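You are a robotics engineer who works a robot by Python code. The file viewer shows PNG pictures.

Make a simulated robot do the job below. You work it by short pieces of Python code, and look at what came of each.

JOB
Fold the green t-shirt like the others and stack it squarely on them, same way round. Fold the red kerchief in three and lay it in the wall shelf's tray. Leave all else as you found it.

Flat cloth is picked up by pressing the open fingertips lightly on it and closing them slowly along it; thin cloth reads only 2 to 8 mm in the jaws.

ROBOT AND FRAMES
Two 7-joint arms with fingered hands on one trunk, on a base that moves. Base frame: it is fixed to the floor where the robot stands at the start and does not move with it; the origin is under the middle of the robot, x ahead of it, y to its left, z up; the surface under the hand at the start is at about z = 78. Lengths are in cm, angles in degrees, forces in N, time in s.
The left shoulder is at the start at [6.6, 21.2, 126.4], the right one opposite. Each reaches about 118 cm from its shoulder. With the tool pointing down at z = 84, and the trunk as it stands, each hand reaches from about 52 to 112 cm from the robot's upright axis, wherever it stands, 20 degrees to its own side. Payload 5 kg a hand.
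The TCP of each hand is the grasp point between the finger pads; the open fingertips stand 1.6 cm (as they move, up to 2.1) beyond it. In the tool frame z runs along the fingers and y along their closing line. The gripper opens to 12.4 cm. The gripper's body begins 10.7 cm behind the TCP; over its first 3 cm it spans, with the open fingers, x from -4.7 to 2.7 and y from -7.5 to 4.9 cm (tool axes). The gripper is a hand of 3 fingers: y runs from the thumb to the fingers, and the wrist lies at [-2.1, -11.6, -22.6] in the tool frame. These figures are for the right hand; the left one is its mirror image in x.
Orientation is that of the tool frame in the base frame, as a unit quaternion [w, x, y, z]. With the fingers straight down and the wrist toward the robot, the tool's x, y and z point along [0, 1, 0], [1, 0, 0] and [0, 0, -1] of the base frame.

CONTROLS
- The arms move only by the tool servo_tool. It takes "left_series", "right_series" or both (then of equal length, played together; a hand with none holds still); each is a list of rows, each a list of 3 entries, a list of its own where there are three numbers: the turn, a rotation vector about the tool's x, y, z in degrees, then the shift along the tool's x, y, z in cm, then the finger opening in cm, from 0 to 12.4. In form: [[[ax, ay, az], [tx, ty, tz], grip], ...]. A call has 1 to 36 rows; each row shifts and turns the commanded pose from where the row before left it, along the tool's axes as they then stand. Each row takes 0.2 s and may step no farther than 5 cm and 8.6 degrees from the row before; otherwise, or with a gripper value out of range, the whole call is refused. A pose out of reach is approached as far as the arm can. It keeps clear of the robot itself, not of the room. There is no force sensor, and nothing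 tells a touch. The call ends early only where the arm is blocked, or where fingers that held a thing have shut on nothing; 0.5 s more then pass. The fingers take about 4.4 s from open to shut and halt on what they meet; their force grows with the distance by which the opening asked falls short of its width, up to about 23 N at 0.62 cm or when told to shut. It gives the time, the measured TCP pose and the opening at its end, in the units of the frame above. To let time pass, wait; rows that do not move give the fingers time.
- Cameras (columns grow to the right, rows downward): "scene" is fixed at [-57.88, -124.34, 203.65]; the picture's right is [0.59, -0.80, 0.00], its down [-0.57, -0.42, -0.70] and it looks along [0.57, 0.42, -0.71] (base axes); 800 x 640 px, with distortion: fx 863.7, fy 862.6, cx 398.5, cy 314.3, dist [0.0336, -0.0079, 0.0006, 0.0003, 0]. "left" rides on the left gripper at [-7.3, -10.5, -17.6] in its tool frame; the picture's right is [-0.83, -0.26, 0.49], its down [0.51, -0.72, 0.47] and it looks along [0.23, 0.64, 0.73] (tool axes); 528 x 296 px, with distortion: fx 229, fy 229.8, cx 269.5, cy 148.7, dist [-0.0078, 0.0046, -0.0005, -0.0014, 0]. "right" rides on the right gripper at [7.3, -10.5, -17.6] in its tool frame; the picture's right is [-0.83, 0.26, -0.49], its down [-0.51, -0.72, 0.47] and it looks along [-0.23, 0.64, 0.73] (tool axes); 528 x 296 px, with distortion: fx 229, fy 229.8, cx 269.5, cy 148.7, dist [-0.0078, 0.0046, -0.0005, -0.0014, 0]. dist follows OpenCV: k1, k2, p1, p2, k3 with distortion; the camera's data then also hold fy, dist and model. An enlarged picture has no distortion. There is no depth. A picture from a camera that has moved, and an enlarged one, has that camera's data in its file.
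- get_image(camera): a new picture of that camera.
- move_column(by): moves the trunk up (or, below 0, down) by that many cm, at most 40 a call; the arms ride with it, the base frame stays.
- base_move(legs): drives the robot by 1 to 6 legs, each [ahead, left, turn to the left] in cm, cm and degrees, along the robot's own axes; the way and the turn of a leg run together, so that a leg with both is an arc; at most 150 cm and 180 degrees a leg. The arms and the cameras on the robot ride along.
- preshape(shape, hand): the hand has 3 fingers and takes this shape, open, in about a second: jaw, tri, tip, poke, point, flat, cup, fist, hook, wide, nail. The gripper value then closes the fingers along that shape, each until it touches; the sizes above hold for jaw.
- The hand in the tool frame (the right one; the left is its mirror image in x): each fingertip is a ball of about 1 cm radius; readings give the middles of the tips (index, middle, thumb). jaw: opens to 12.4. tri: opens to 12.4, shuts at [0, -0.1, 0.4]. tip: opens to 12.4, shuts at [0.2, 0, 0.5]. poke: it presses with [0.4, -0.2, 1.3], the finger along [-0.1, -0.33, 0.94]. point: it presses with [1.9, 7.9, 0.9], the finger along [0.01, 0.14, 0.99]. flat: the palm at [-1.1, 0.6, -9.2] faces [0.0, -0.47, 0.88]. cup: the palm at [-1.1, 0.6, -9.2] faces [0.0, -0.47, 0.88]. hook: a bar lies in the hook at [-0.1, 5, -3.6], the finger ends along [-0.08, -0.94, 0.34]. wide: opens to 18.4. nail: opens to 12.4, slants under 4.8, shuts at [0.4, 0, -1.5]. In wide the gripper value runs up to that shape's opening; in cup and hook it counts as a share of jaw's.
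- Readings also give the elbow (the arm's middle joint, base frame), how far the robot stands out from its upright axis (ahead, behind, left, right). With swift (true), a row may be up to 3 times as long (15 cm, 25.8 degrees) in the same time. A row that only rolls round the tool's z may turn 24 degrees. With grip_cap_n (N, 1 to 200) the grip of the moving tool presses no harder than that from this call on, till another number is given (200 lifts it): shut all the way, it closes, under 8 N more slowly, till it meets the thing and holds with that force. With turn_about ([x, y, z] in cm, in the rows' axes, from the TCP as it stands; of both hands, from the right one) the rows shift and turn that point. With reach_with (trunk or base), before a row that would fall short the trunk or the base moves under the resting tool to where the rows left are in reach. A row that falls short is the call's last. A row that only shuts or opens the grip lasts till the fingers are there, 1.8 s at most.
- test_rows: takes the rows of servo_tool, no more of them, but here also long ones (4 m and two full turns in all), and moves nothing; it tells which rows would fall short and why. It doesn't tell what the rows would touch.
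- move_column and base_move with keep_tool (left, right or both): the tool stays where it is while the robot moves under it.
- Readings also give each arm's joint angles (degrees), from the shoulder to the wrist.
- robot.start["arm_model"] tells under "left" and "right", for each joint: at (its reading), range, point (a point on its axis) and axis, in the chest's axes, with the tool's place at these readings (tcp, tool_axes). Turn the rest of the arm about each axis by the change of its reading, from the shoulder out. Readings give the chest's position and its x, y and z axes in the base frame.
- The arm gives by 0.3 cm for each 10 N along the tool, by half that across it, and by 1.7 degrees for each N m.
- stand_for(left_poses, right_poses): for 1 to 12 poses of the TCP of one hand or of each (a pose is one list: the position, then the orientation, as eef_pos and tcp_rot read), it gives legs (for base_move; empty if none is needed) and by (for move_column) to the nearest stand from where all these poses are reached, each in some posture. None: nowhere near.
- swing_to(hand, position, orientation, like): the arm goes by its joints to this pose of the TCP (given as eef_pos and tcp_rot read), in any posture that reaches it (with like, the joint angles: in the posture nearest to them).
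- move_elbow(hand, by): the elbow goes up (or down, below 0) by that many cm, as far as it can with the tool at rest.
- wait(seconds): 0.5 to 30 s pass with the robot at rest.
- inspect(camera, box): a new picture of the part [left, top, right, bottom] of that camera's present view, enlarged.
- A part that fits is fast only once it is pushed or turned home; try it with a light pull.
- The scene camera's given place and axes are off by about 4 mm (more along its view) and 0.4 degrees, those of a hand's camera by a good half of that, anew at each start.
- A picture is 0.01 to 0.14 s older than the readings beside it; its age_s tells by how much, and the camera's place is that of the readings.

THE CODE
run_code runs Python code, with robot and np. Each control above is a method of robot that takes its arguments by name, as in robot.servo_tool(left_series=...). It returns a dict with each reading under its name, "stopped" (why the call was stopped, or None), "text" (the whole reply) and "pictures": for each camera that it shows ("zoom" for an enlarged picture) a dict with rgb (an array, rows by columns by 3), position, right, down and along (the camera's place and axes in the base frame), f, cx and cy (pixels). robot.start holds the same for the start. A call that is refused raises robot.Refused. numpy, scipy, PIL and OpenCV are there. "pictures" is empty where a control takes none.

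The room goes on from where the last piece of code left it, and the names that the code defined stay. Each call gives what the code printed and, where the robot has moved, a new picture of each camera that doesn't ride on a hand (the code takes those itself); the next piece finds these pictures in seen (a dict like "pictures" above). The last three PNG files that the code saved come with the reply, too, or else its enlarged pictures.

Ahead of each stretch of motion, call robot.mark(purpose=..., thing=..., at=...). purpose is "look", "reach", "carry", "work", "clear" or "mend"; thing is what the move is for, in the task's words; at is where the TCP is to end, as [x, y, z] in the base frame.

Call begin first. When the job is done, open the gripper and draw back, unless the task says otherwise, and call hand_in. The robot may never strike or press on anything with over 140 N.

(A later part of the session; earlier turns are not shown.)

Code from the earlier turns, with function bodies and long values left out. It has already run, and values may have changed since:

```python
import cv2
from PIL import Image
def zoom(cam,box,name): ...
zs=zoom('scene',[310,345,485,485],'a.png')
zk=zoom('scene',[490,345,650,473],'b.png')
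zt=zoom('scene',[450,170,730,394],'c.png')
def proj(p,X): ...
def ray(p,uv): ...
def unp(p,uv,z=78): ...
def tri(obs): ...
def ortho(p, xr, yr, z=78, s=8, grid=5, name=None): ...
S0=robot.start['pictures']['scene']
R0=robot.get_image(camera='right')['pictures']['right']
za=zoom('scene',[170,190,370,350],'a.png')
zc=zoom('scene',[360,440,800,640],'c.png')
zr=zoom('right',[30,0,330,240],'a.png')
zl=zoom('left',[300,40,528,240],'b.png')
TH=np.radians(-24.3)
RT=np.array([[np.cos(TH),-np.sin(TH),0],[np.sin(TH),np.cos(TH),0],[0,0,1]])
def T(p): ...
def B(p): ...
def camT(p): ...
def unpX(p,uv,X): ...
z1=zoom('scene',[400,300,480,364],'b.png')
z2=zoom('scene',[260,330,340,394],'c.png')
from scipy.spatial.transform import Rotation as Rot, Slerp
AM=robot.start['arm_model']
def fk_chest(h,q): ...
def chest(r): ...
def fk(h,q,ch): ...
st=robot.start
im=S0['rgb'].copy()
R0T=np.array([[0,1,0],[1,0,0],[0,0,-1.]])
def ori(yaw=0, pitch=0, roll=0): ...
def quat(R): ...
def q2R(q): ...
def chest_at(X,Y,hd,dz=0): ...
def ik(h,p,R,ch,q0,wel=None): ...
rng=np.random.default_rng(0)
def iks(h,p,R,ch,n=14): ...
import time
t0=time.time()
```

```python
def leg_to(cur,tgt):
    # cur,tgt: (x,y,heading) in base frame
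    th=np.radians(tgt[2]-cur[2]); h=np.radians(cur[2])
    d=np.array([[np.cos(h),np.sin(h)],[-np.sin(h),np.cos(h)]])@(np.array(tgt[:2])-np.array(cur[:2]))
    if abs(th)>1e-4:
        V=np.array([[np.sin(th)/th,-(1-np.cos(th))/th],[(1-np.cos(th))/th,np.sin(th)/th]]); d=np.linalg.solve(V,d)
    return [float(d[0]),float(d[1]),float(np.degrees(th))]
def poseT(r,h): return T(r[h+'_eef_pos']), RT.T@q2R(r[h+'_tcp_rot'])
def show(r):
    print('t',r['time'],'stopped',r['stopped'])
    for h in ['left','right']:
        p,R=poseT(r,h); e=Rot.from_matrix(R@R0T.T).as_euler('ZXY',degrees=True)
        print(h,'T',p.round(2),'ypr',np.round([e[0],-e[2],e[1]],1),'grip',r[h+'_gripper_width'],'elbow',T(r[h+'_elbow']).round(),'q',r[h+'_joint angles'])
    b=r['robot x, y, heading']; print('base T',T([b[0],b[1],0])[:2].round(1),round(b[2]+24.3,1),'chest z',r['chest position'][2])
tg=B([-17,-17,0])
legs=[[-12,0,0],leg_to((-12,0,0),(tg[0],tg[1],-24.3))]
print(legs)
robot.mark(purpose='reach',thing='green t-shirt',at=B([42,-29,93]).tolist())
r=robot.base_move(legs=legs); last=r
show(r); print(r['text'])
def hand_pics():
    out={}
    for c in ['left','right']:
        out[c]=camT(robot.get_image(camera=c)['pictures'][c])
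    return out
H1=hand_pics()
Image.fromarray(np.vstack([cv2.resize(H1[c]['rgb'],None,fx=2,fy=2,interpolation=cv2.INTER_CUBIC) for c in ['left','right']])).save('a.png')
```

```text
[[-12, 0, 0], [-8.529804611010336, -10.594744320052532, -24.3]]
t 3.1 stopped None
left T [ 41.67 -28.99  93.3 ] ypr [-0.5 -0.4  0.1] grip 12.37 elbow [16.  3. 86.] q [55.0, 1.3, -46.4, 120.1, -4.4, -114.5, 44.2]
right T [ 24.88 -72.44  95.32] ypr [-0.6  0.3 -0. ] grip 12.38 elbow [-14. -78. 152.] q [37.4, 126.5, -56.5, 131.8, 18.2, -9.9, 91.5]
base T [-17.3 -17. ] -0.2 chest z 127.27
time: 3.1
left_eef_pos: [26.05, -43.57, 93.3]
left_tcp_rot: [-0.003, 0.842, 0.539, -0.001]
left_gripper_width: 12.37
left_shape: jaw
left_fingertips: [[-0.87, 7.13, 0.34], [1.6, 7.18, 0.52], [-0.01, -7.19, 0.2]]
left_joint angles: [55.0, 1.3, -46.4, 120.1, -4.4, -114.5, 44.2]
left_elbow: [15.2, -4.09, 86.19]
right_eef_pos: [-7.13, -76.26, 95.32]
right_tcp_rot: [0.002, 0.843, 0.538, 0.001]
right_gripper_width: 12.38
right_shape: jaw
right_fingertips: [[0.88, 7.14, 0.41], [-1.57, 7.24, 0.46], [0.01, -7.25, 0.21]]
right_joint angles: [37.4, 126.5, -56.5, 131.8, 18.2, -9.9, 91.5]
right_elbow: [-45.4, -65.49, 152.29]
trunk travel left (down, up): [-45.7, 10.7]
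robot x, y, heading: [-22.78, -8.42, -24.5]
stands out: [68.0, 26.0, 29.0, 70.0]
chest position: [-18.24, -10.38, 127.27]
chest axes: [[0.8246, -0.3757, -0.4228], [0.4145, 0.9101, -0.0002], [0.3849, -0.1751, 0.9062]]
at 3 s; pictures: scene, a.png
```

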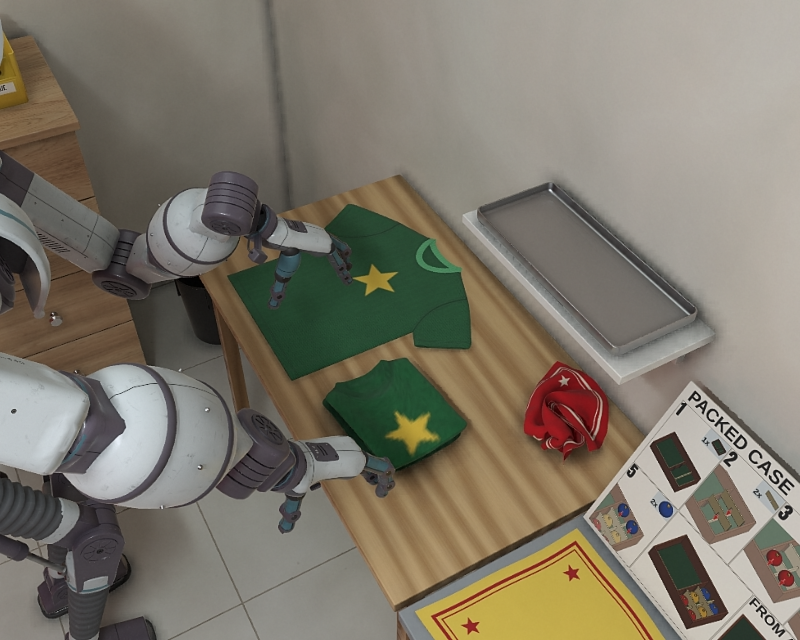

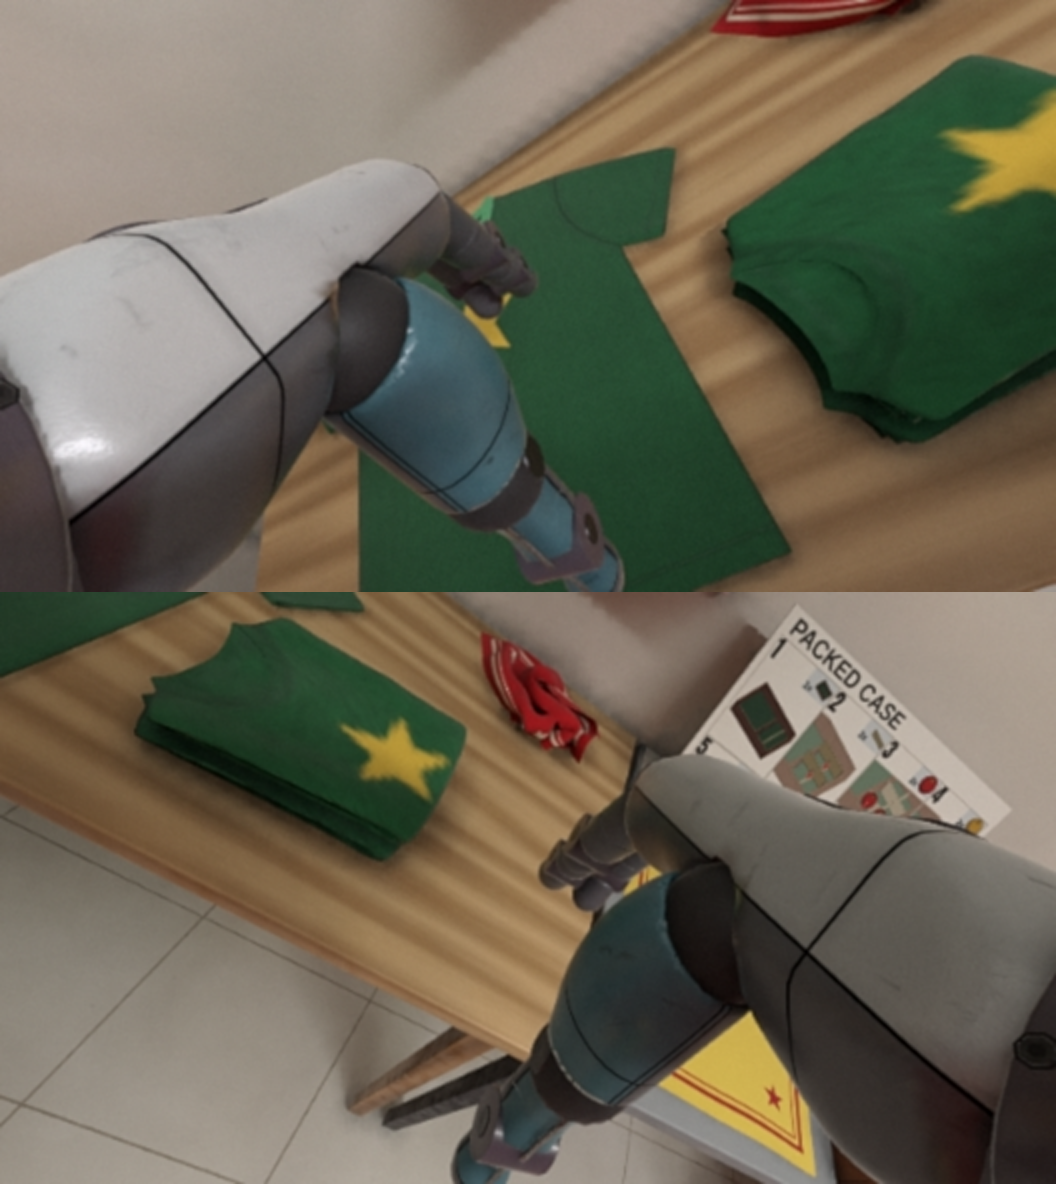

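```python
S1=camT(seen['scene']); zsT=camT(zs)
def hl(u,v): return (H1['left'],((u+.5)/2-.5,(v+.5)/2-.5))
def hr(u,v): return (H1['right'],((u+.5)/2-.5,(v-592+.5)/2-.5))
print('star top',tri([(zsT,(390,299)),hr(342,725)]))
print('star a',tri([(zsT,(547,306)),hr(404,718),hl(1054,88)]))
print('star b',tri([(zsT,(341,418)),hr(358,778)]))
print('star c',tri([(zsT,(467,510)),hr(432,802)]))
print('star top',tri([(zsT,(390,299)),hr(342,725),hl(940,133)]))
print('star b',tri([(zsT,(341,418)),hr(358,778),hl(952,212)]))
print('collar far',tri([(zsT,(326,68)),hr(234,624),hl(727,222)]))
print('collar near',tri([(zsT,(121,171)),hr(152,680)]))
print('hemR',tri([(camT(z2),(318,505)),hl(791,552)]))
print('sleeveR',tri([(camT(z1),(146,460)),hl(664,236),hr(266,606)]))
print('dresser',unpX(S1,(78,125),15.3))
ortho(S1,(20,90),(-70,20),z=78.5,s=12,name='a.png')
ortho(zsT,(28,60),(-70,-35),z=82,s=25,name='b.png');
```

```text
star top (array([ 44.56, -53.67,  83.23]), array([0.22, 0.22]))
star a (array([ 47.64, -58.16,  85.31]), array([1.09, 0.91, 0.88]))
star b (array([ 40.41, -57.43,  83.04]), array([0.39, 0.39]))
star c (array([ 42.65, -63.15,  82.7 ]), array([0.45, 0.45]))
star top (array([ 45.77, -53.66,  83.87]), array([1.5 , 1.19, 2.62]))
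star b (array([ 44.34, -54.86,  78.59]), array([2.55, 1.16, 2.28]))
collar far (array([ 48.86, -42.16,  83.87]), array([1.09, 0.99, 2.04]))
collar near (array([ 38.11, -43.34,  83.72]), array([0.08, 0.08]))
hemR (array([ 33.06, -34.69,  78.27]), array([0.36, 0.36]))
sleeveR (array([ 57.14, -38.96,  79.26]), array([0.16, 0.16, 0.24]))
dresser [ 15.3         23.47301568 107.19911635]
at 3 s; pictures: a.png, b.png
```

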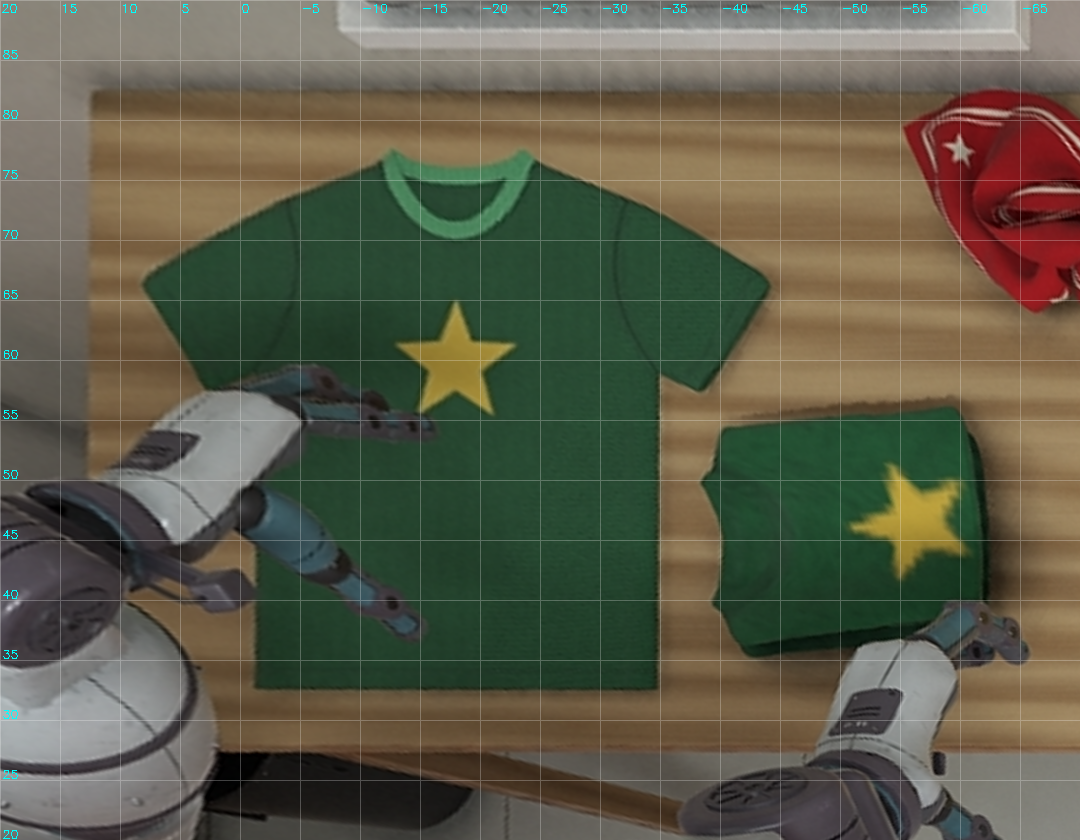

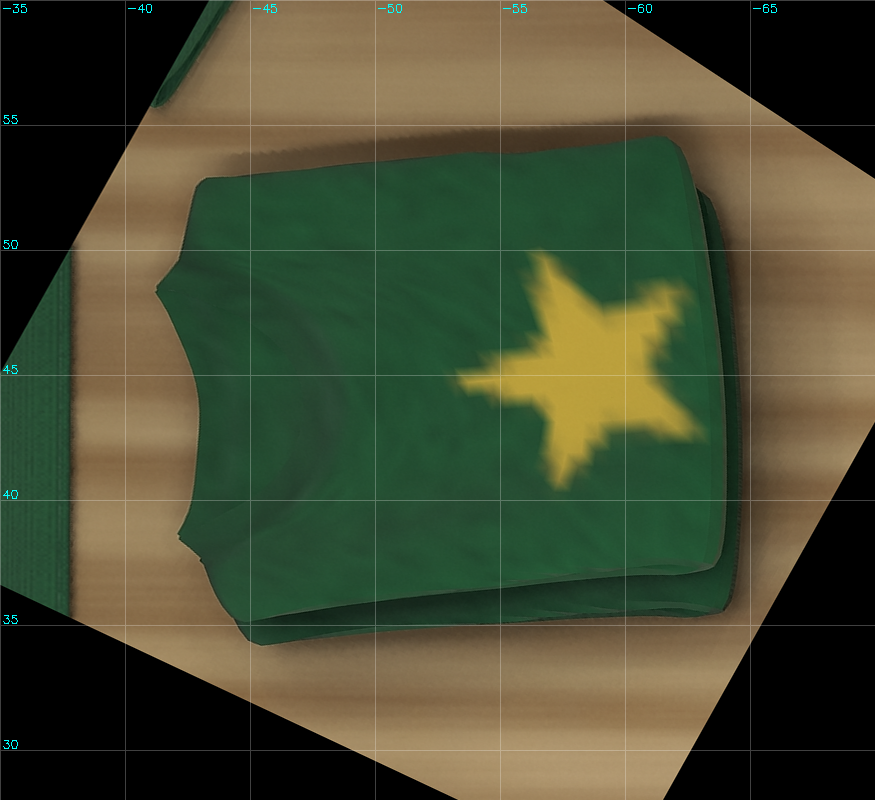

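```python
from scipy.interpolate import CubicSpline, PchipInterpolator
CMD={}
def sync(r,hands=('left','right')):
    for h in hands:
        p,R=poseT(r,h); CMD[h]=dict(p=p,R=R,g=min(12.4,max(0,r[h+'_gripper_width'])))
def ypr(R):
    e=Rot.from_matrix(R@R0T.T).as_euler('ZXY',degrees=True); return np.array([e[0],-e[2],e[1]])
def path(h,wps,n,ease=True,start=None,ts=None):
    # wps: list of (pos,(yaw,pitch,roll),grip); returns n poses on a smooth curve
    c=start or CMD[h]
    V=[np.r_[c['p'],ypr(c['R']),c['g']]]
    for p,o,g in wps:
        o=list(o)+[0]*(3-len(o)); V.append(np.r_[p,o,g])
    V=np.array(V,float)
    if ts is None:
        d=np.maximum(np.linalg.norm(np.diff(V[:,:3],axis=0),axis=1),0.5*np.abs(np.diff(V[:,3:6],axis=0)).max(1))+1e-3
        s=np.r_[0,np.cumsum(d)]/d.sum()
    else: s=np.r_[0,ts]
    f=PchipInterpolator(s,V)
    t=np.arange(1,n+1)/n
    if ease: t=0.45*t+0.55*(0.5-0.5*np.cos(np.pi*t))
    return [dict(p=v[:3],R=ori(*v[3:6]),g=float(np.clip(v[6],0,12.4))) for v in f(t)]
def rows_of(h,poses):
    c=CMD[h]; p,R=c['p'],c['R']; rows=[]
    for q in poses:
        rv=np.degrees(Rot.from_matrix(R.T@q['R']).as_rotvec()); sh=R.T@(q['p']-p)
        rows.append([[round(float(a),4) for a in rv],[round(float(a),4) for a in sh],round(float(q['g']),2)])
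        p,R=q['p'],q['R']
    return rows
def mx(rows): return round(max(np.linalg.norm(r[1]) for r in rows),2),round(max(np.linalg.norm(r[0]) for r in rows),2)
def test(**P):
    a={h+'_series':rows_of(h,v) for h,v in P.items()}
    print({k:(len(v),mx(v)) for k,v in a.items()})
    r=robot.test_rows(**a); print(r['text']); return r
def go(left=None,right=None,quiet=False,**kw):
    global last
    P={h:v for h,v in [('left',left),('right',right)] if v is not None}
    a={h+'_series':rows_of(h,v) for h,v in P.items()}
    r=robot.servo_tool(**a,**kw); last=r
    for h,v in P.items(): CMD[h]=dict(v[-1])
    if not quiet: show(r)
    for h in P:
        p,R=poseT(r,h); print(' err',h,(p-CMD[h]['p']).round(2),round(np.degrees(Rot.from_matrix(R@CMD[h]['R'].T).magnitude()),2),'grip',r[h+'_gripper_width'],'tips',r[h+'_fingertips'])
    extra=[l for l in r['text'].split('\n') if not any(l.startswith(k) for k in ['time','left_','right_','trunk travel','robot x','stands out','chest '])]
    if extra: print('EXTRA',extra)
    return r
def mark(purpose,thing,pT): robot.mark(purpose=purpose,thing=thing,at=[round(float(a),1) for a in B(pT)])
sync(last)
PL=path('left',[((54,-12,94),(0,0),9),((68.5,-3,86),(5,0),6)],18)
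PR=path('right',[((48,-45,96),(0,0),9),((68.5,-33,86),(-5,0),6)],18)
r=test(left=PL,right=PR); print({k:v for k,v in r.items() if k!='text'})
```

```text
{'left_series': (18, (np.float64(2.72), np.float64(0.75))), 'right_series': (18, (np.float64(4.29), np.float64(0.84)))}
every row is in reach
left fingertips at the last pose, as now bent (base frame): [[67.6, -34.1, 85.7], [68.4, -31.7, 85.6], [54.4, -28.5, 85.8]]
right fingertips at the last pose, as now bent (base frame): [[55.4, -60.9, 85.6], [54.3, -63.1, 85.5], [42.5, -54.7, 85.8]]
{'stopped': None, 'every row is in reach': '', 'left fingertips at the last pose, as now bent (base frame)': [[67.6, -34.1, 85.7], [68.4, -31.7, 85.6], [54.4, -28.5, 85.8]], 'right fingertips at the last pose, as now bent (base frame)': [[55.4, -60.9, 85.6], [54.3, -63.1, 85.5], [42.5, -54.7, 85.8]], 'pictures': {}}
at 3 s; pictures: scene
```

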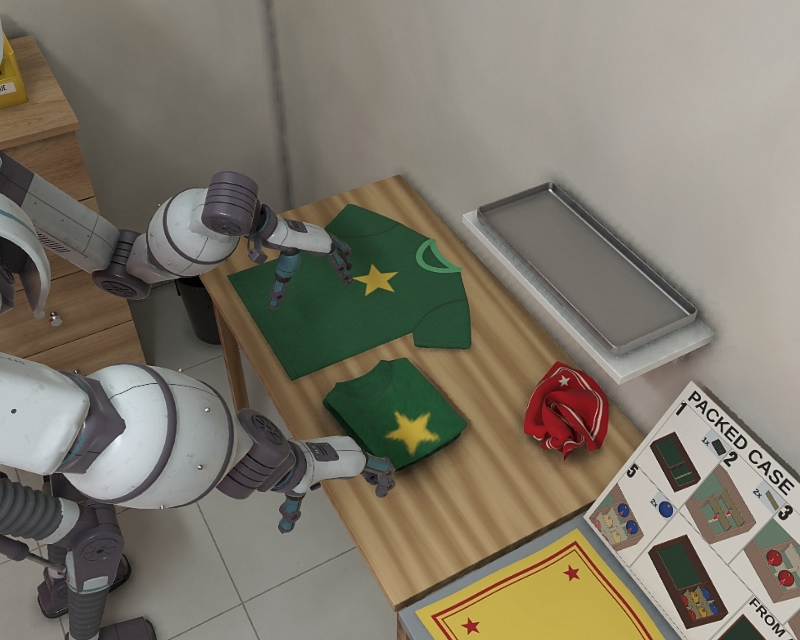

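```python
def pics(name='a.png'):
    H=hand_pics()
    Image.fromarray(np.vstack([cv2.resize(H[c]['rgb'],None,fx=2,fy=2,interpolation=cv2.INTER_CUBIC) for c in ['left','right']])).save(name)
    return H
mark('reach','green t-shirt',(68.5,-33,86))
r=go(PL[:11],PR[:11])
H2=pics()
```

```text
t 6.5 stopped None
left T [57.28 -9.25 93.27] ypr [0.7 0.2 0.1] grip 8.29 elbow [19. 20. 92.] q [62.5, 21.3, -34.2, 110.8, 17.4, -98.6, 39.3]
right T [ 50.76 -42.83  95.62] ypr [-0.   0.1  0.1] grip 8.51 elbow [ 18. -72. 146.] q [-24.5, 134.1, 25.9, 122.0, 47.7, -39.6, 95.1]
base T [-17.3 -17. ] -0.2 chest z 127.22
 err left [ 0.04  0.07 -0.06] 0.32 grip 8.29 tips [[-0.87, 5.08, 0.5], [1.54, 5.12, 0.56], [-0.04, -5.29, 0.42]]
 err right [-0.03  0.03 -0.05] 0.17 grip 8.51 tips [[0.82, 5.25, 0.53], [-1.5, 5.17, 0.45], [0.02, -5.35, 0.37]]
EXTRA ["left joints allow a turn about the tool's z of: [230.0, -30.0]", "right joints allow a turn about the tool's z of: [110.0, -40.0]"]
at 7 s; pictures: scene, a.png
```

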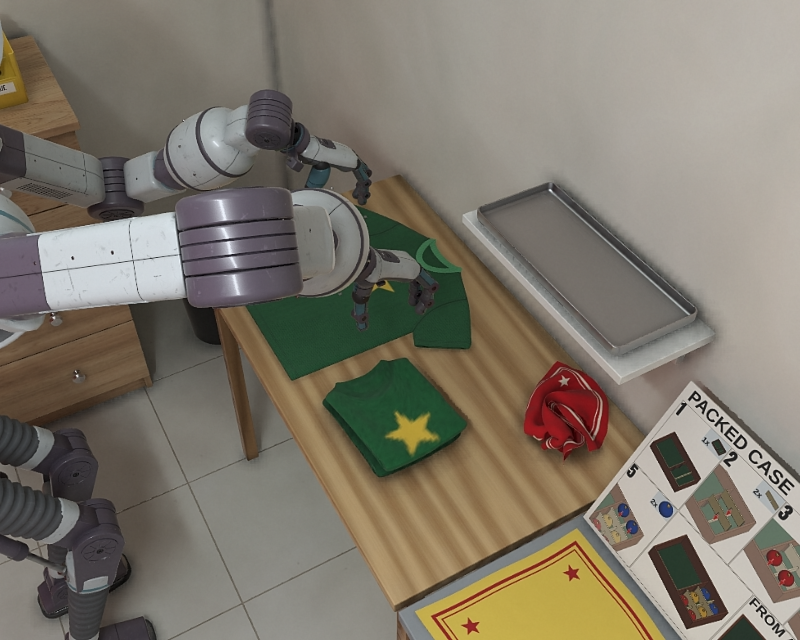

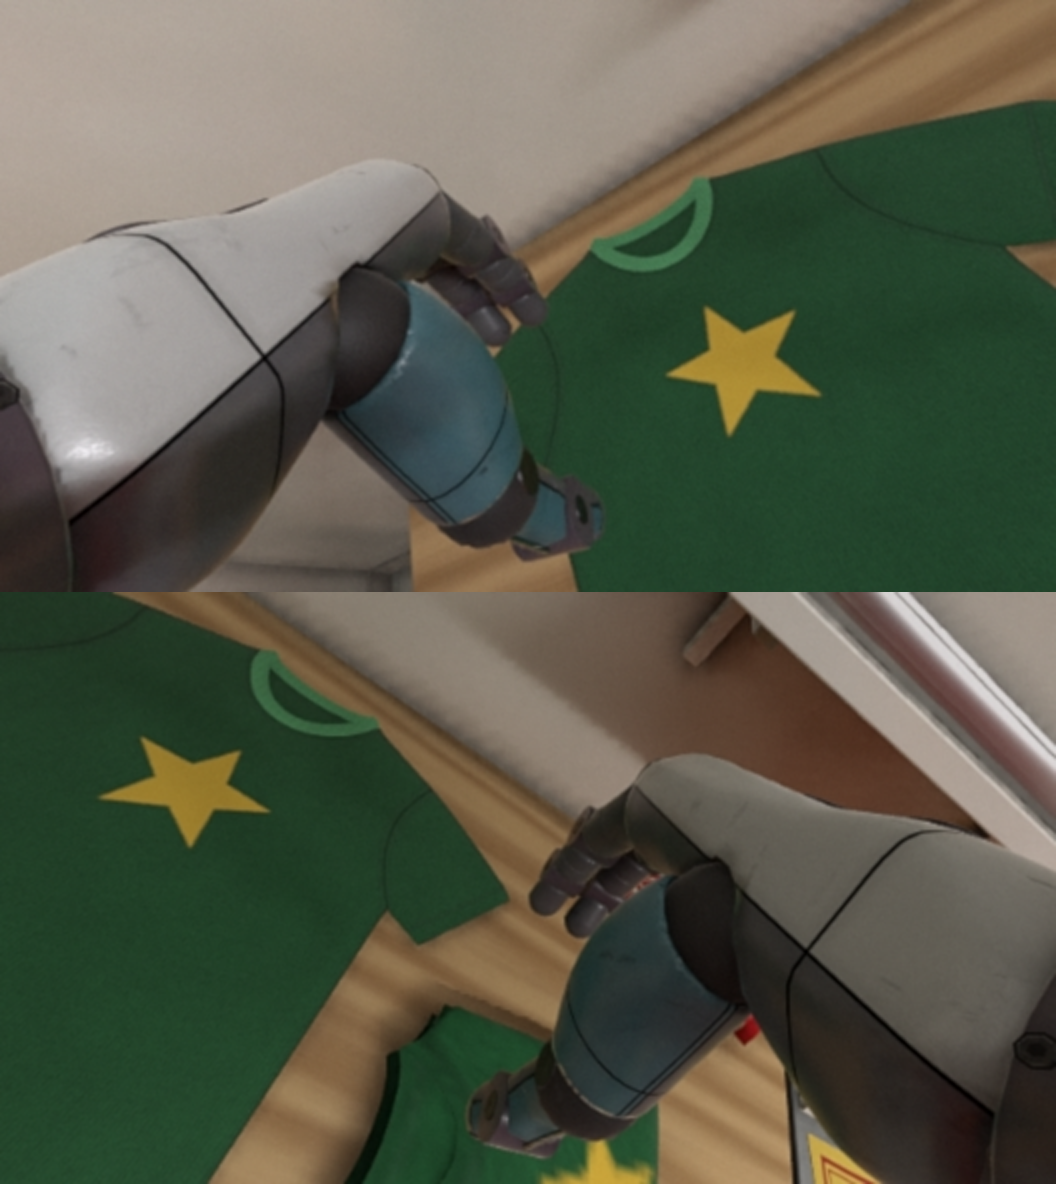

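```python
def chT(r):
    c,C=chest(r); return T(c),RT.T@C
def follow(h,poses,q0,ch):
    q=np.array(q0,float); out=[]
    for P in poses:
        q,e=ik(h,P['p'],P['R'],ch,q); out.append((q.copy(),e))
    return out
ch=chT(last); qr=np.array(last['right_joint angles'])
# can the present branch reach the side-fold poses?
for p,o in [((42,8,80),(60,0)),((42,8,80),(20,0)),((73,3,80),(40,0)),((35,-20,80),(30,0)),((72,-20,82),(30,0)),((75,-30,123),(0,0))]:
    o_=follow('right',path('right',[(p,o,5)],15),qr,ch); print(p,o,o_[-1][0].round(),round(o_[-1][1],1))
for tgt in [(60,-33,92),(55,-38,95),(64,-31,90)]:
    s=iks('right',tgt,ori(0,0),ch,40)
    s=[a for a in s if a[1][1]<85]
    s.sort(key=lambda a:-a[2][2])
    for a in s[::max(1,len(s)//4)]:
        ps=np.array([fk('right',qr+(a[1]-qr)*t,ch)[0] for t in np.linspace(0,1,7)])
        print(tgt,a[1].round(),a[2].round(),ps.round().tolist())
```

```text
(42, 8, 80) (60, 0) [-66. 147.  64. 118.  39. -26.  55.] 16.6
(42, 8, 80) (20, 0) [-66. 147.  64. 122.  30. -46.  95.] 19.4
(73, 3, 80) (40, 0) [-66. 147.  68.  95.  49. -22.  53.] 22.1
(35, -20, 80) (30, 0) [-57. 147.  43. 131.  18. -52. 102.] 0.0
(72, -20, 82) (30, 0) [-66. 147.  66.  85.  63. -28.  42.] 5.6
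(75, -30, 123) (0, 0) [-51. 147.  90.  78.  74. -73.  47.] 0.7
(60, -33, 92) [ 90.  46. -72. 107.  42. -75.  60.] [ 22. -70. 112.] [[51.0, -43.0, 96.0], [51.0, -64.0, 101.0], [47.0, -75.0, 100.0], [45.0, -75.0, 93.0], [49.0, -65.0, 87.0], [55.0, -50.0, 87.0], [60.0, -33.0, 92.0]]
(60, -33, 92) [ 73.  39. -49. 107.  34. -84.  49.] [ 20. -67. 102.] [[51.0, -43.0, 96.0], [52.0, -63.0, 101.0], [48.0, -75.0, 100.0], [46.0, -76.0, 94.0], [49.0, -68.0, 87.0], [55.0, -52.0, 86.0], [60.0, -33.0, 92.0]]
(60, -33, 92) [ 67.  34. -40. 107.  29. -88.  42.] [ 19. -63.  98.] [[51.0, -43.0, 96.0], [52.0, -63.0, 101.0], [48.0, -75.0, 100.0], [46.0, -77.0, 94.0], [49.0, -68.0, 87.0], [55.0, -53.0, 86.0], [60.0, -33.0, 92.0]]
(60, -33, 92) [ 62.  29. -31. 107.  24. -92.  35.] [ 18. -59.  94.] [[51.0, -43.0, 96.0], [52.0, -62.0, 101.0], [49.0, -75.0, 100.0], [46.0, -77.0, 94.0], [49.0, -69.0, 87.0], [55.0, -53.0, 86.0], [60.0, -33.0, 92.0]]
(55, -38, 95) [100.  56. -83. 116.  47. -71.  65.] [ 18. -76. 119.] [[51.0, -43.0, 96.0], [50.0, -63.0, 102.0], [45.0, -73.0, 101.0], [44.0, -73.0, 95.0], [47.0, -64.0, 91.0], [51.0, -51.0, 91.0], [55.0, -38.0, 95.0]]
(55, -38, 95) [ 73.  49. -48. 116.  40. -84.  51.] [ 16. -73. 106.] [[51.0, -43.0, 96.0], [51.0, -61.0, 101.0], [47.0, -72.0, 101.0], [45.0, -73.0, 97.0], [47.0, -67.0, 92.0], [51.0, -54.0, 91.0], [55.0, -38.0, 95.0]]
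(55, -38, 95) [ 68.  46. -42. 116.  37. -87.  47.] [ 15. -71. 103.] [[51.0, -43.0, 96.0], [51.0, -61.0, 101.0], [47.0, -71.0, 101.0], [45.0, -74.0, 97.0], [47.0, -67.0, 92.0], [51.0, -54.0, 91.0], [55.0, -38.0, 95.0]]
(55, -38, 95) [ 61.  38. -30. 116.  32. -93.  39.] [ 14. -67.  97.] [[51.0, -43.0, 96.0], [51.0, -61.0, 101.0], [48.0, -72.0, 101.0], [45.0, -74.0, 97.0], [47.0, -68.0, 91.0], [51.0, -55.0, 90.0], [55.0, -38.0, 95.0]]
(55, -38, 95) [  51.   13.   -7.  116.   11. -104.   12.] [ 13. -48.  86.] [[51.0, -43.0, 96.0], [52.0, -61.0, 102.0], [48.0, -74.0, 102.0], [45.0, -77.0, 97.0], [46.0, -71.0, 91.0], [51.0, -57.0, 89.0], [55.0, -38.0, 95.0]]
(64, -31, 90) [ 90.  41. -73. 100.  41. -72.  59.] [ 24. -67. 111.] [[51.0, -43.0, 96.0], [51.0, -65.0, 101.0], [47.0, -77.0, 99.0], [46.0, -77.0, 91.0], [51.0, -66.0, 84.0], [58.0, -49.0, 84.0], [64.0, -31.0, 90.0]]
(64, -31, 90) [ 74.  34. -49. 100.  31. -82.  46.] [ 22. -63. 101.] [[51.0, -43.0, 96.0], [52.0, -64.0, 102.0], [49.0, -77.0, 100.0], [47.0, -79.0, 92.0], [51.0, -69.0, 85.0], [58.0, -52.0, 84.0], [64.0, -31.0, 90.0]]
(64, -31, 90) [ 69.  30. -41. 100.  27. -85.  40.] [ 21. -60.  97.] [[51.0, -43.0, 96.0], [53.0, -64.0, 102.0], [49.0, -77.0, 100.0], [47.0, -79.0, 92.0], [51.0, -70.0, 85.0], [58.0, -53.0, 83.0], [64.0, -31.0, 90.0]]
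(64, -31, 90) [ 61.  20. -27. 100.  18. -90.  29.] [ 19. -53.  92.] [[51.0, -43.0, 96.0], [53.0, -64.0, 102.0], [49.0, -78.0, 100.0], [47.0, -80.0, 93.0], [51.0, -72.0, 84.0], [58.0, -54.0, 83.0], [64.0, -31.0, 90.0]]
(64, -31, 90) [ 56.   7. -13. 100.   5. -93.  13.] [ 17. -43.  88.] [[51.0, -43.0, 96.0], [54.0, -64.0, 103.0], [50.0, -79.0, 102.0], [47.0, -82.0, 93.0], [50.0, -74.0, 84.0], [58.0, -55.0, 82.0], [64.0, -31.0, 90.0]]
at 7 s; pictures: none, as the robot has not moved
```

```python
def swing(h,p,o,like=None):
    global last
    R=RT@ori(*o)
    kw=dict(hand=h,position=[float(a) for a in B(p)],orientation=[float(a) for a in quat(R)])
    if like is not None: kw['like']=[float(a) for a in like]
    r=robot.swing_to(**kw); last=r; show(r)
    CMD[h]=dict(p=np.array(p,float),R=ori(*o),g=CMD[h]['g'])
    return r
mark('reach','green t-shirt',(54,-38,96))
try:
    r=swing('right',(54,-38,96),(0,0),like=[85,52,-63,117,44,-78,58]); print(r['text'])
except robot.Refused as e: print('refused',e)
```

```text
t 13.9 stopped None
left T [57.27 -9.28 93.27] ypr [0.7 0.2 0.1] grip 8.29 elbow [19. 20. 92.] q [62.5, 21.3, -34.3, 110.8, 17.3, -98.6, 39.3]
right T [ 54.01 -38.    95.97] ypr [-0.  -0.2  0.1] grip 8.51 elbow [ 16. -75. 111.] q [82.4, 53.8, -60.1, 117.8, 43.8, -80.3, 57.2]
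base T [-17.3 -17. ] -0.2 chest z 127.2
time: 13.9
left_eef_pos: [48.38, -32.03, 93.27]
left_tcp_rot: [0.001, 0.837, 0.548, 0.002]
left_gripper_width: 8.29
left_shape: jaw
left_fingertips: [[-0.87, 5.08, 0.5], [1.54, 5.12, 0.56], [-0.04, -5.29, 0.42]]
left_joint angles: [62.5, 21.3, -34.3, 110.8, 17.3, -98.6, 39.3]
left_elbow: [25.79, 9.8, 92.21]
right_eef_pos: [33.59, -56.86, 95.97]
right_tcp_rot: [-0.002, 0.84, 0.542, 0.0]
right_gripper_width: 8.51
right_shape: jaw
right_fingertips: [[0.82, 5.25, 0.53], [-1.5, 5.17, 0.45], [0.02, -5.35, 0.37]]
right_joint angles: [82.4, 53.8, -60.1, 117.8, 43.8, -80.3, 57.2]
right_elbow: [-16.19, -75.0, 111.3]
trunk travel left (down, up): [-45.7, 10.7]
robot x, y, heading: [-22.78, -8.42, -24.5]
stands out: [83.0, 26.0, 46.0, 67.0]
chest position: [-18.28, -10.38, 127.2]
chest axes: [[0.8244, -0.3755, -0.4234], [0.4145, 0.91, 0.0], [0.3853, -0.1755, 0.906]]
at 14 s; pictures: scene
```

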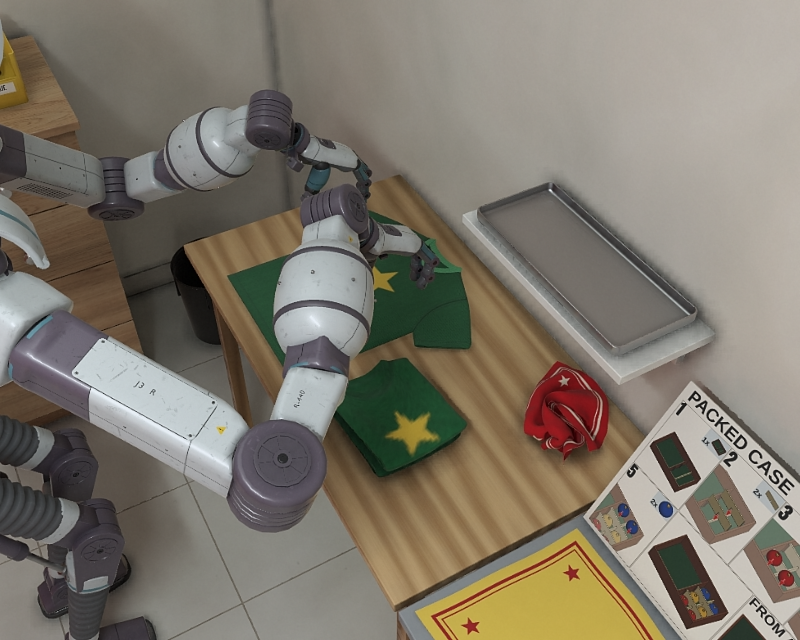

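```python
a=ortho(H2['left'],(50,85),(-50,12),z=78.5,s=14); b=ortho(H2['right'],(50,85),(-50,12),z=78.5,s=14)
Image.fromarray(np.vstack([a,b])).save('b.png')
PL=path('left',[((65,-4.5,88),(5,0),6),((68.3,-3.2,82),(8,0),5.6)],10)
PR=path('right',[((64,-33.5,89),(-5,0),6),((68.3,-32.6,82),(-8,0),5.6)],10)
test(left=PL,right=PR)
mark('reach','green t-shirt',(68.3,-32.6,82))
r=go(PL,PR)
H3=pics()
```

```text
{'left_series': (10, (np.float64(2.2), np.float64(0.97))), 'right_series': (10, (np.float64(2.69), np.float64(1.05)))}
every row is in reach
left fingertips at the last pose, as now bent (base frame): [[65.6, -33.2, 81.6], [66.2, -31.0, 81.6], [55.9, -29.5, 81.7]]
right fingertips at the last pose, as now bent (base frame): [[53.7, -59.9, 81.5], [52.4, -61.9, 81.5], [44.3, -54.9, 81.6]]
t 17.1 stopped None
left T [68.3  -3.18 82.11] ypr [ 8.  -0.1  0.1] grip 5.65 elbow [20. 19. 92.] q [62.7, 20.2, -33.6, 88.6, 13.4, -81.3, 38.6]
right T [ 68.27 -32.62  81.98] ypr [-8.2 -0.3  0. ] grip 5.63 elbow [ 24. -63. 105.] q [80.6, 35.0, -65.4, 88.5, 31.3, -71.7, 59.4]
base T [-17.3 -17. ] -0.2 chest z 127.32
 err left [-0.    0.02  0.11] 0.12 grip 5.65 tips [[-0.82, 3.83, 0.47], [1.6, 3.8, 0.47], [0.01, -3.9, 0.44]]
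 err right [-0.03 -0.02 -0.02] 0.33 grip 5.63 tips [[0.77, 3.72, 0.5], [-1.56, 3.78, 0.48], [-0.04, -3.85, 0.37]]
EXTRA ["left joints allow a turn about the tool's z of: [150.0, -150.0]", "right joints allow a turn about the tool's z of: [150.0, -150.0]"]
at 17 s; pictures: scene, b.png, a.png
```

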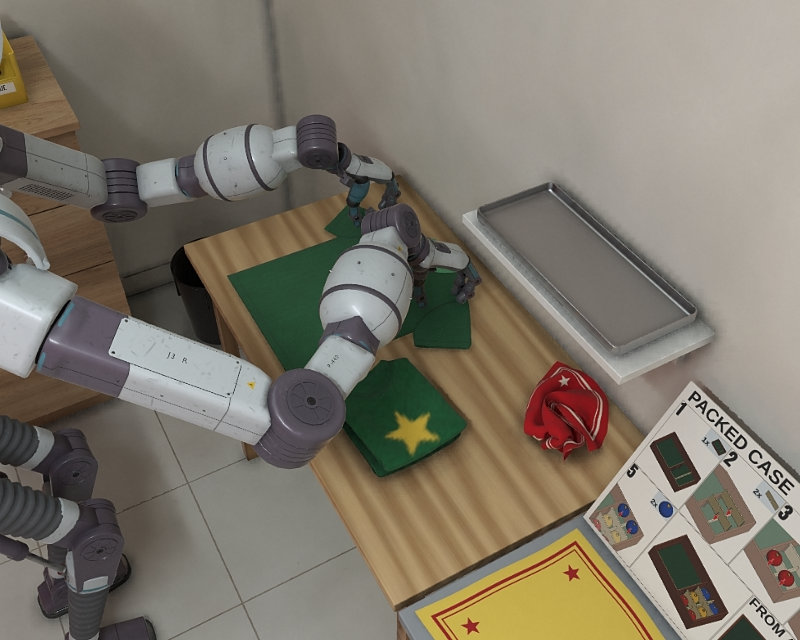

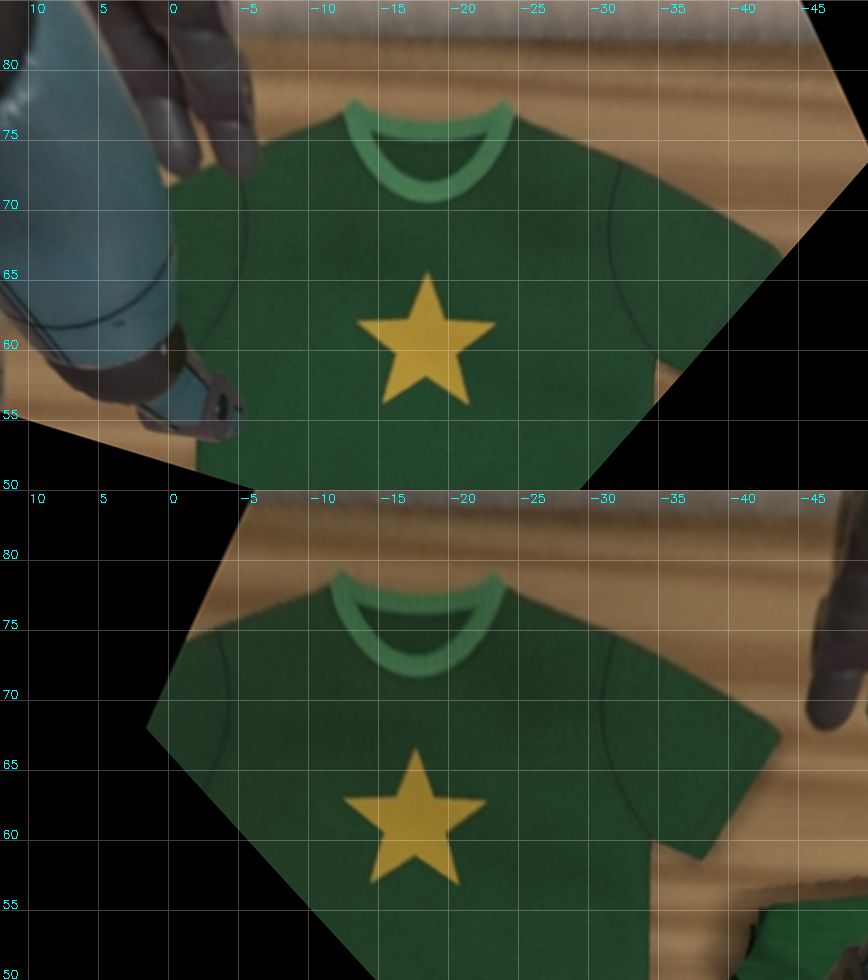

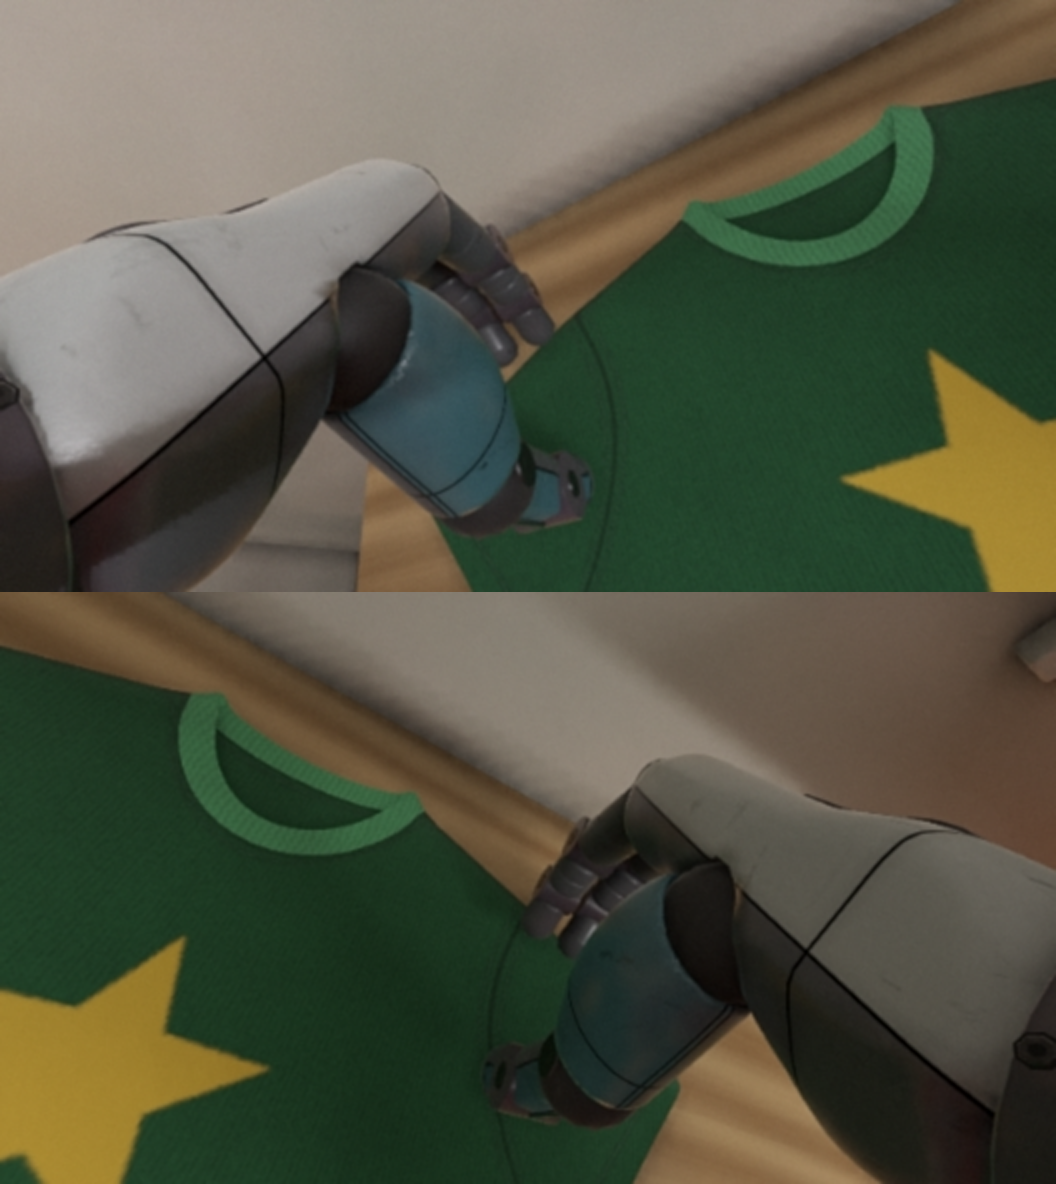

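```python
def o2(H,h,u,v): return (H[h],((u+.5)/2-.5,(v-(592 if h=='right' else 0)+.5)/2-.5))
print('L star top',tri([o2(H2,'left',705,305),o2(H3,'left',929,347)]))
print('L star l',tri([o2(H2,'left',665,375),o2(H3,'left',839,480)]))
print('L seam',tri([o2(H2,'left',594,252),o2(H3,'left',682,220)]))
print('R star top',tri([o2(H2,'right',242,750),o2(H3,'right',186,935),(camT(R0),(180,141))]))
print('R star r',tri([o2(H2,'right',272,812),o2(H3,'right',272,1069),(camT(R0),(180.3,177.3))]))
print('R star top',tri([o2(H2,'right',242,750),o2(H3,'right',186,935)]))
print('R star r',tri([o2(H2,'right',272,812),o2(H3,'right',272,1069)]))
a=ortho(H3['left'],(55,85),(-50,12),z=78.7,s=14); b=ortho(H3['right'],(55,85),(-50,12),z=78.7,s=14)
Image.fromarray(np.vstack([a,b])).save('b.png')
```

```text
L star top (array([ 65.92, -18.57,  77.97]), array([0.05, 0.05]))
L star l (array([ 62.19, -13.35,  78.17]), array([0.04, 0.04]))
L seam (array([ 79.68, -12.33,  75.07]), array([0.1, 0.1]))
R star top (array([ 66.01, -18.43,  79.52]), array([0.18, 0.16, 0.05]))
R star r (array([ 62.4 , -23.32,  79.25]), array([0.17, 0.11, 0.11]))
R star top (array([ 66.02, -18.41,  79.52]), array([0.17, 0.17]))
R star r (array([ 62.41, -23.27,  79.3 ]), array([0.13, 0.13]))
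at 17 s; pictures: b.png
```

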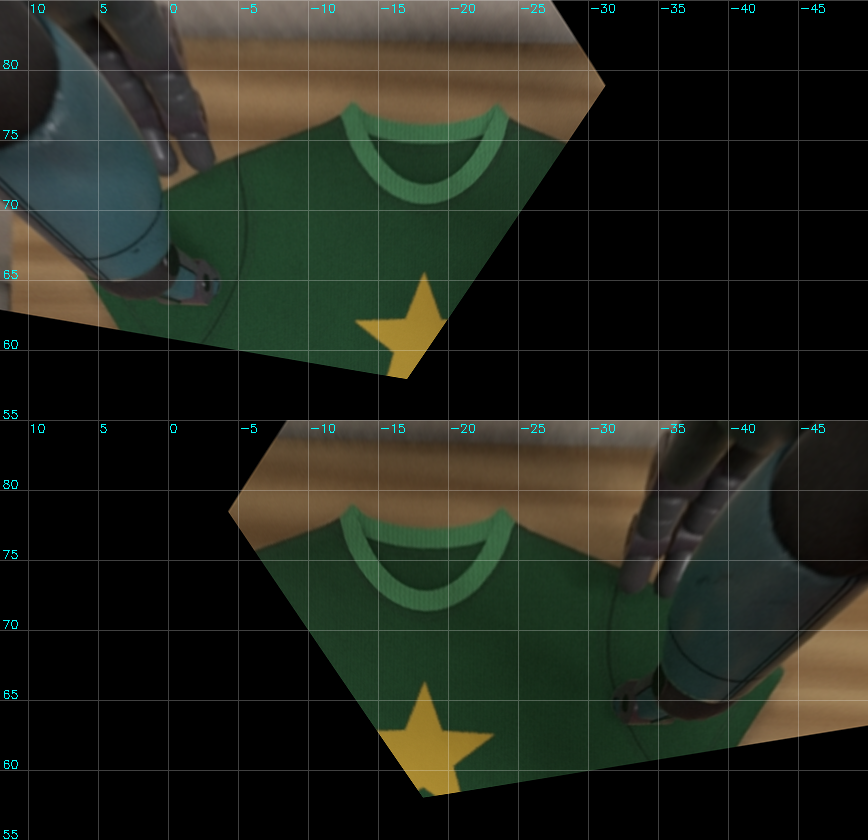

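```python
def lin(h,p=None,o=None,g=None,n=1,dp=None):
    c=CMD[h]
    p=c['p']+np.array(dp,float) if dp is not None else (c['p'] if p is None else np.array(p,float))
    return path(h,[(p,tuple(ypr(c['R'])) if o is None else o,c['g'] if g is None else g)],n,ease=n>3)
r=go(lin('left',(68.3,-3.2,80.0),n=3),lin('right',(68.6,-32.6,80.6),n=3),quiet=True)
for k in range(2):
    e={h:poseT(last,h)[0][2]-CMD[h]['p'][2] for h in CMD}
    P={h:lin(h,dp=(0,0,-0.3)) for h in CMD if e[h]<0.2}
    if not P: break
    r=go(**P,quiet=True); print({h:CMD[h]['p'][2] for h in CMD})
H4=pics()
```

```text
err left [-0.02  0.04  0.09] 0.12 grip 5.65 tips [[-0.82, 3.83, 0.47], [1.6, 3.8, 0.47], [0.01, -3.9, 0.44]]
 err right [ 0.04 -0.06  0.03] 0.17 grip 5.63 tips [[0.77, 3.72, 0.5], [-1.56, 3.78, 0.48], [-0.04, -3.85, 0.37]]
EXTRA ["left joints allow a turn about the tool's z of: [150.0, -140.0]", "right joints allow a turn about the tool's z of: [140.0, -140.0]"]
 err left [-0.02  0.03  0.01] 0.23 grip 5.65 tips [[-0.82, 3.83, 0.47], [1.6, 3.8, 0.47], [0.01, -3.9, 0.44]]
 err right [ 0.04 -0.07 -0.02] 0.26 grip 5.63 tips [[0.77, 3.72, 0.5], [-1.56, 3.78, 0.48], [-0.04, -3.85, 0.37]]
EXTRA ["left joints allow a turn about the tool's z of: [140.0, -140.0]", "right joints allow a turn about the tool's z of: [140.0, -140.0]"]
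{'left': np.float64(79.7), 'right': np.float64(80.3)}
 err left [-0.01  0.04  0.04] 0.23 grip 5.65 tips [[-0.82, 3.83, 0.47], [1.6, 3.8, 0.47], [0.01, -3.9, 0.44]]
 err right [ 0.06 -0.04  0.01] 0.26 grip 5.63 tips [[0.77, 3.72, 0.5], [-1.56, 3.78, 0.48], [-0.04, -3.85, 0.37]]
EXTRA ["left joints allow a turn about the tool's z of: [140.0, -140.0]", "right joints allow a turn about the tool's z of: [140.0, -140.0]"]
{'left': np.float64(79.4), 'right': np.float64(80.0)}
at 19 s; pictures: scene, a.png
```

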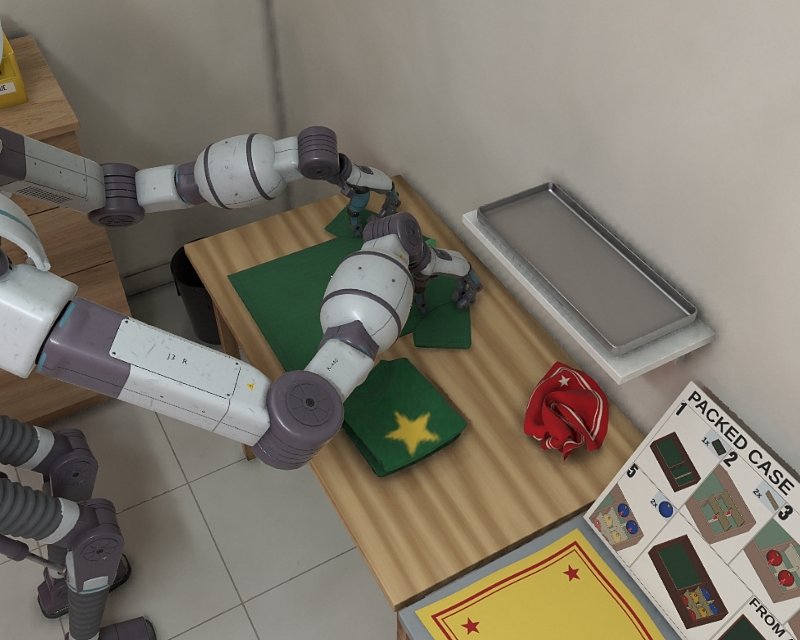

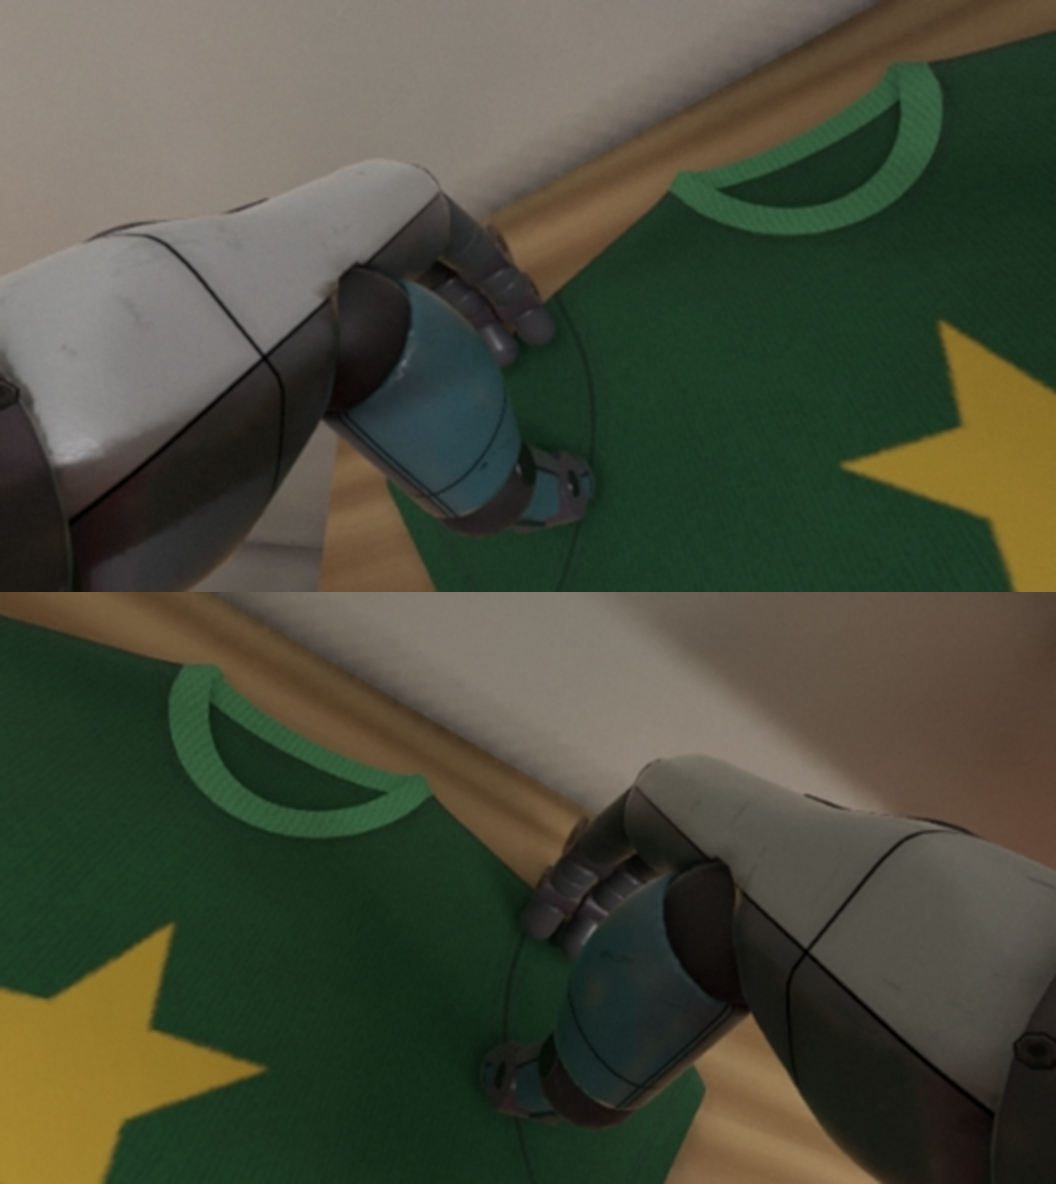

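```python
def touch(hands,step=0.3,nmax=4,thr=0.14):
    for k in range(nmax):
        e={h:poseT(last,h)[0][2]-CMD[h]['p'][2] for h in hands}
        P={h:lin(h,dp=(0,0,-step)) for h in hands if e[h]<thr}
        if not P: break
        r=go(**P,quiet=True); print({h:round(CMD[h]['p'][2],2) for h in hands})
touch(['left','right'],nmax=3)
H4=pics()
zoom('scene',[410,250,490,314],'b.png');
```

```text
err left [-0.04  0.03  0.15] 0.12 grip 5.65 tips [[-0.82, 3.83, 0.47], [1.6, 3.8, 0.47], [0.01, -3.9, 0.44]]
 err right [ 0.05 -0.06  0.16] 0.13 grip 5.62 tips [[0.77, 3.72, 0.5], [-1.56, 3.78, 0.48], [-0.04, -3.85, 0.37]]
EXTRA ["left joints allow a turn about the tool's z of: [140.0, -140.0]", "right joints allow a turn about the tool's z of: [140.0, -140.0]"]
{'left': np.float64(79.1), 'right': np.float64(79.7)}
at 20 s; pictures: scene, a.png, b.png
```

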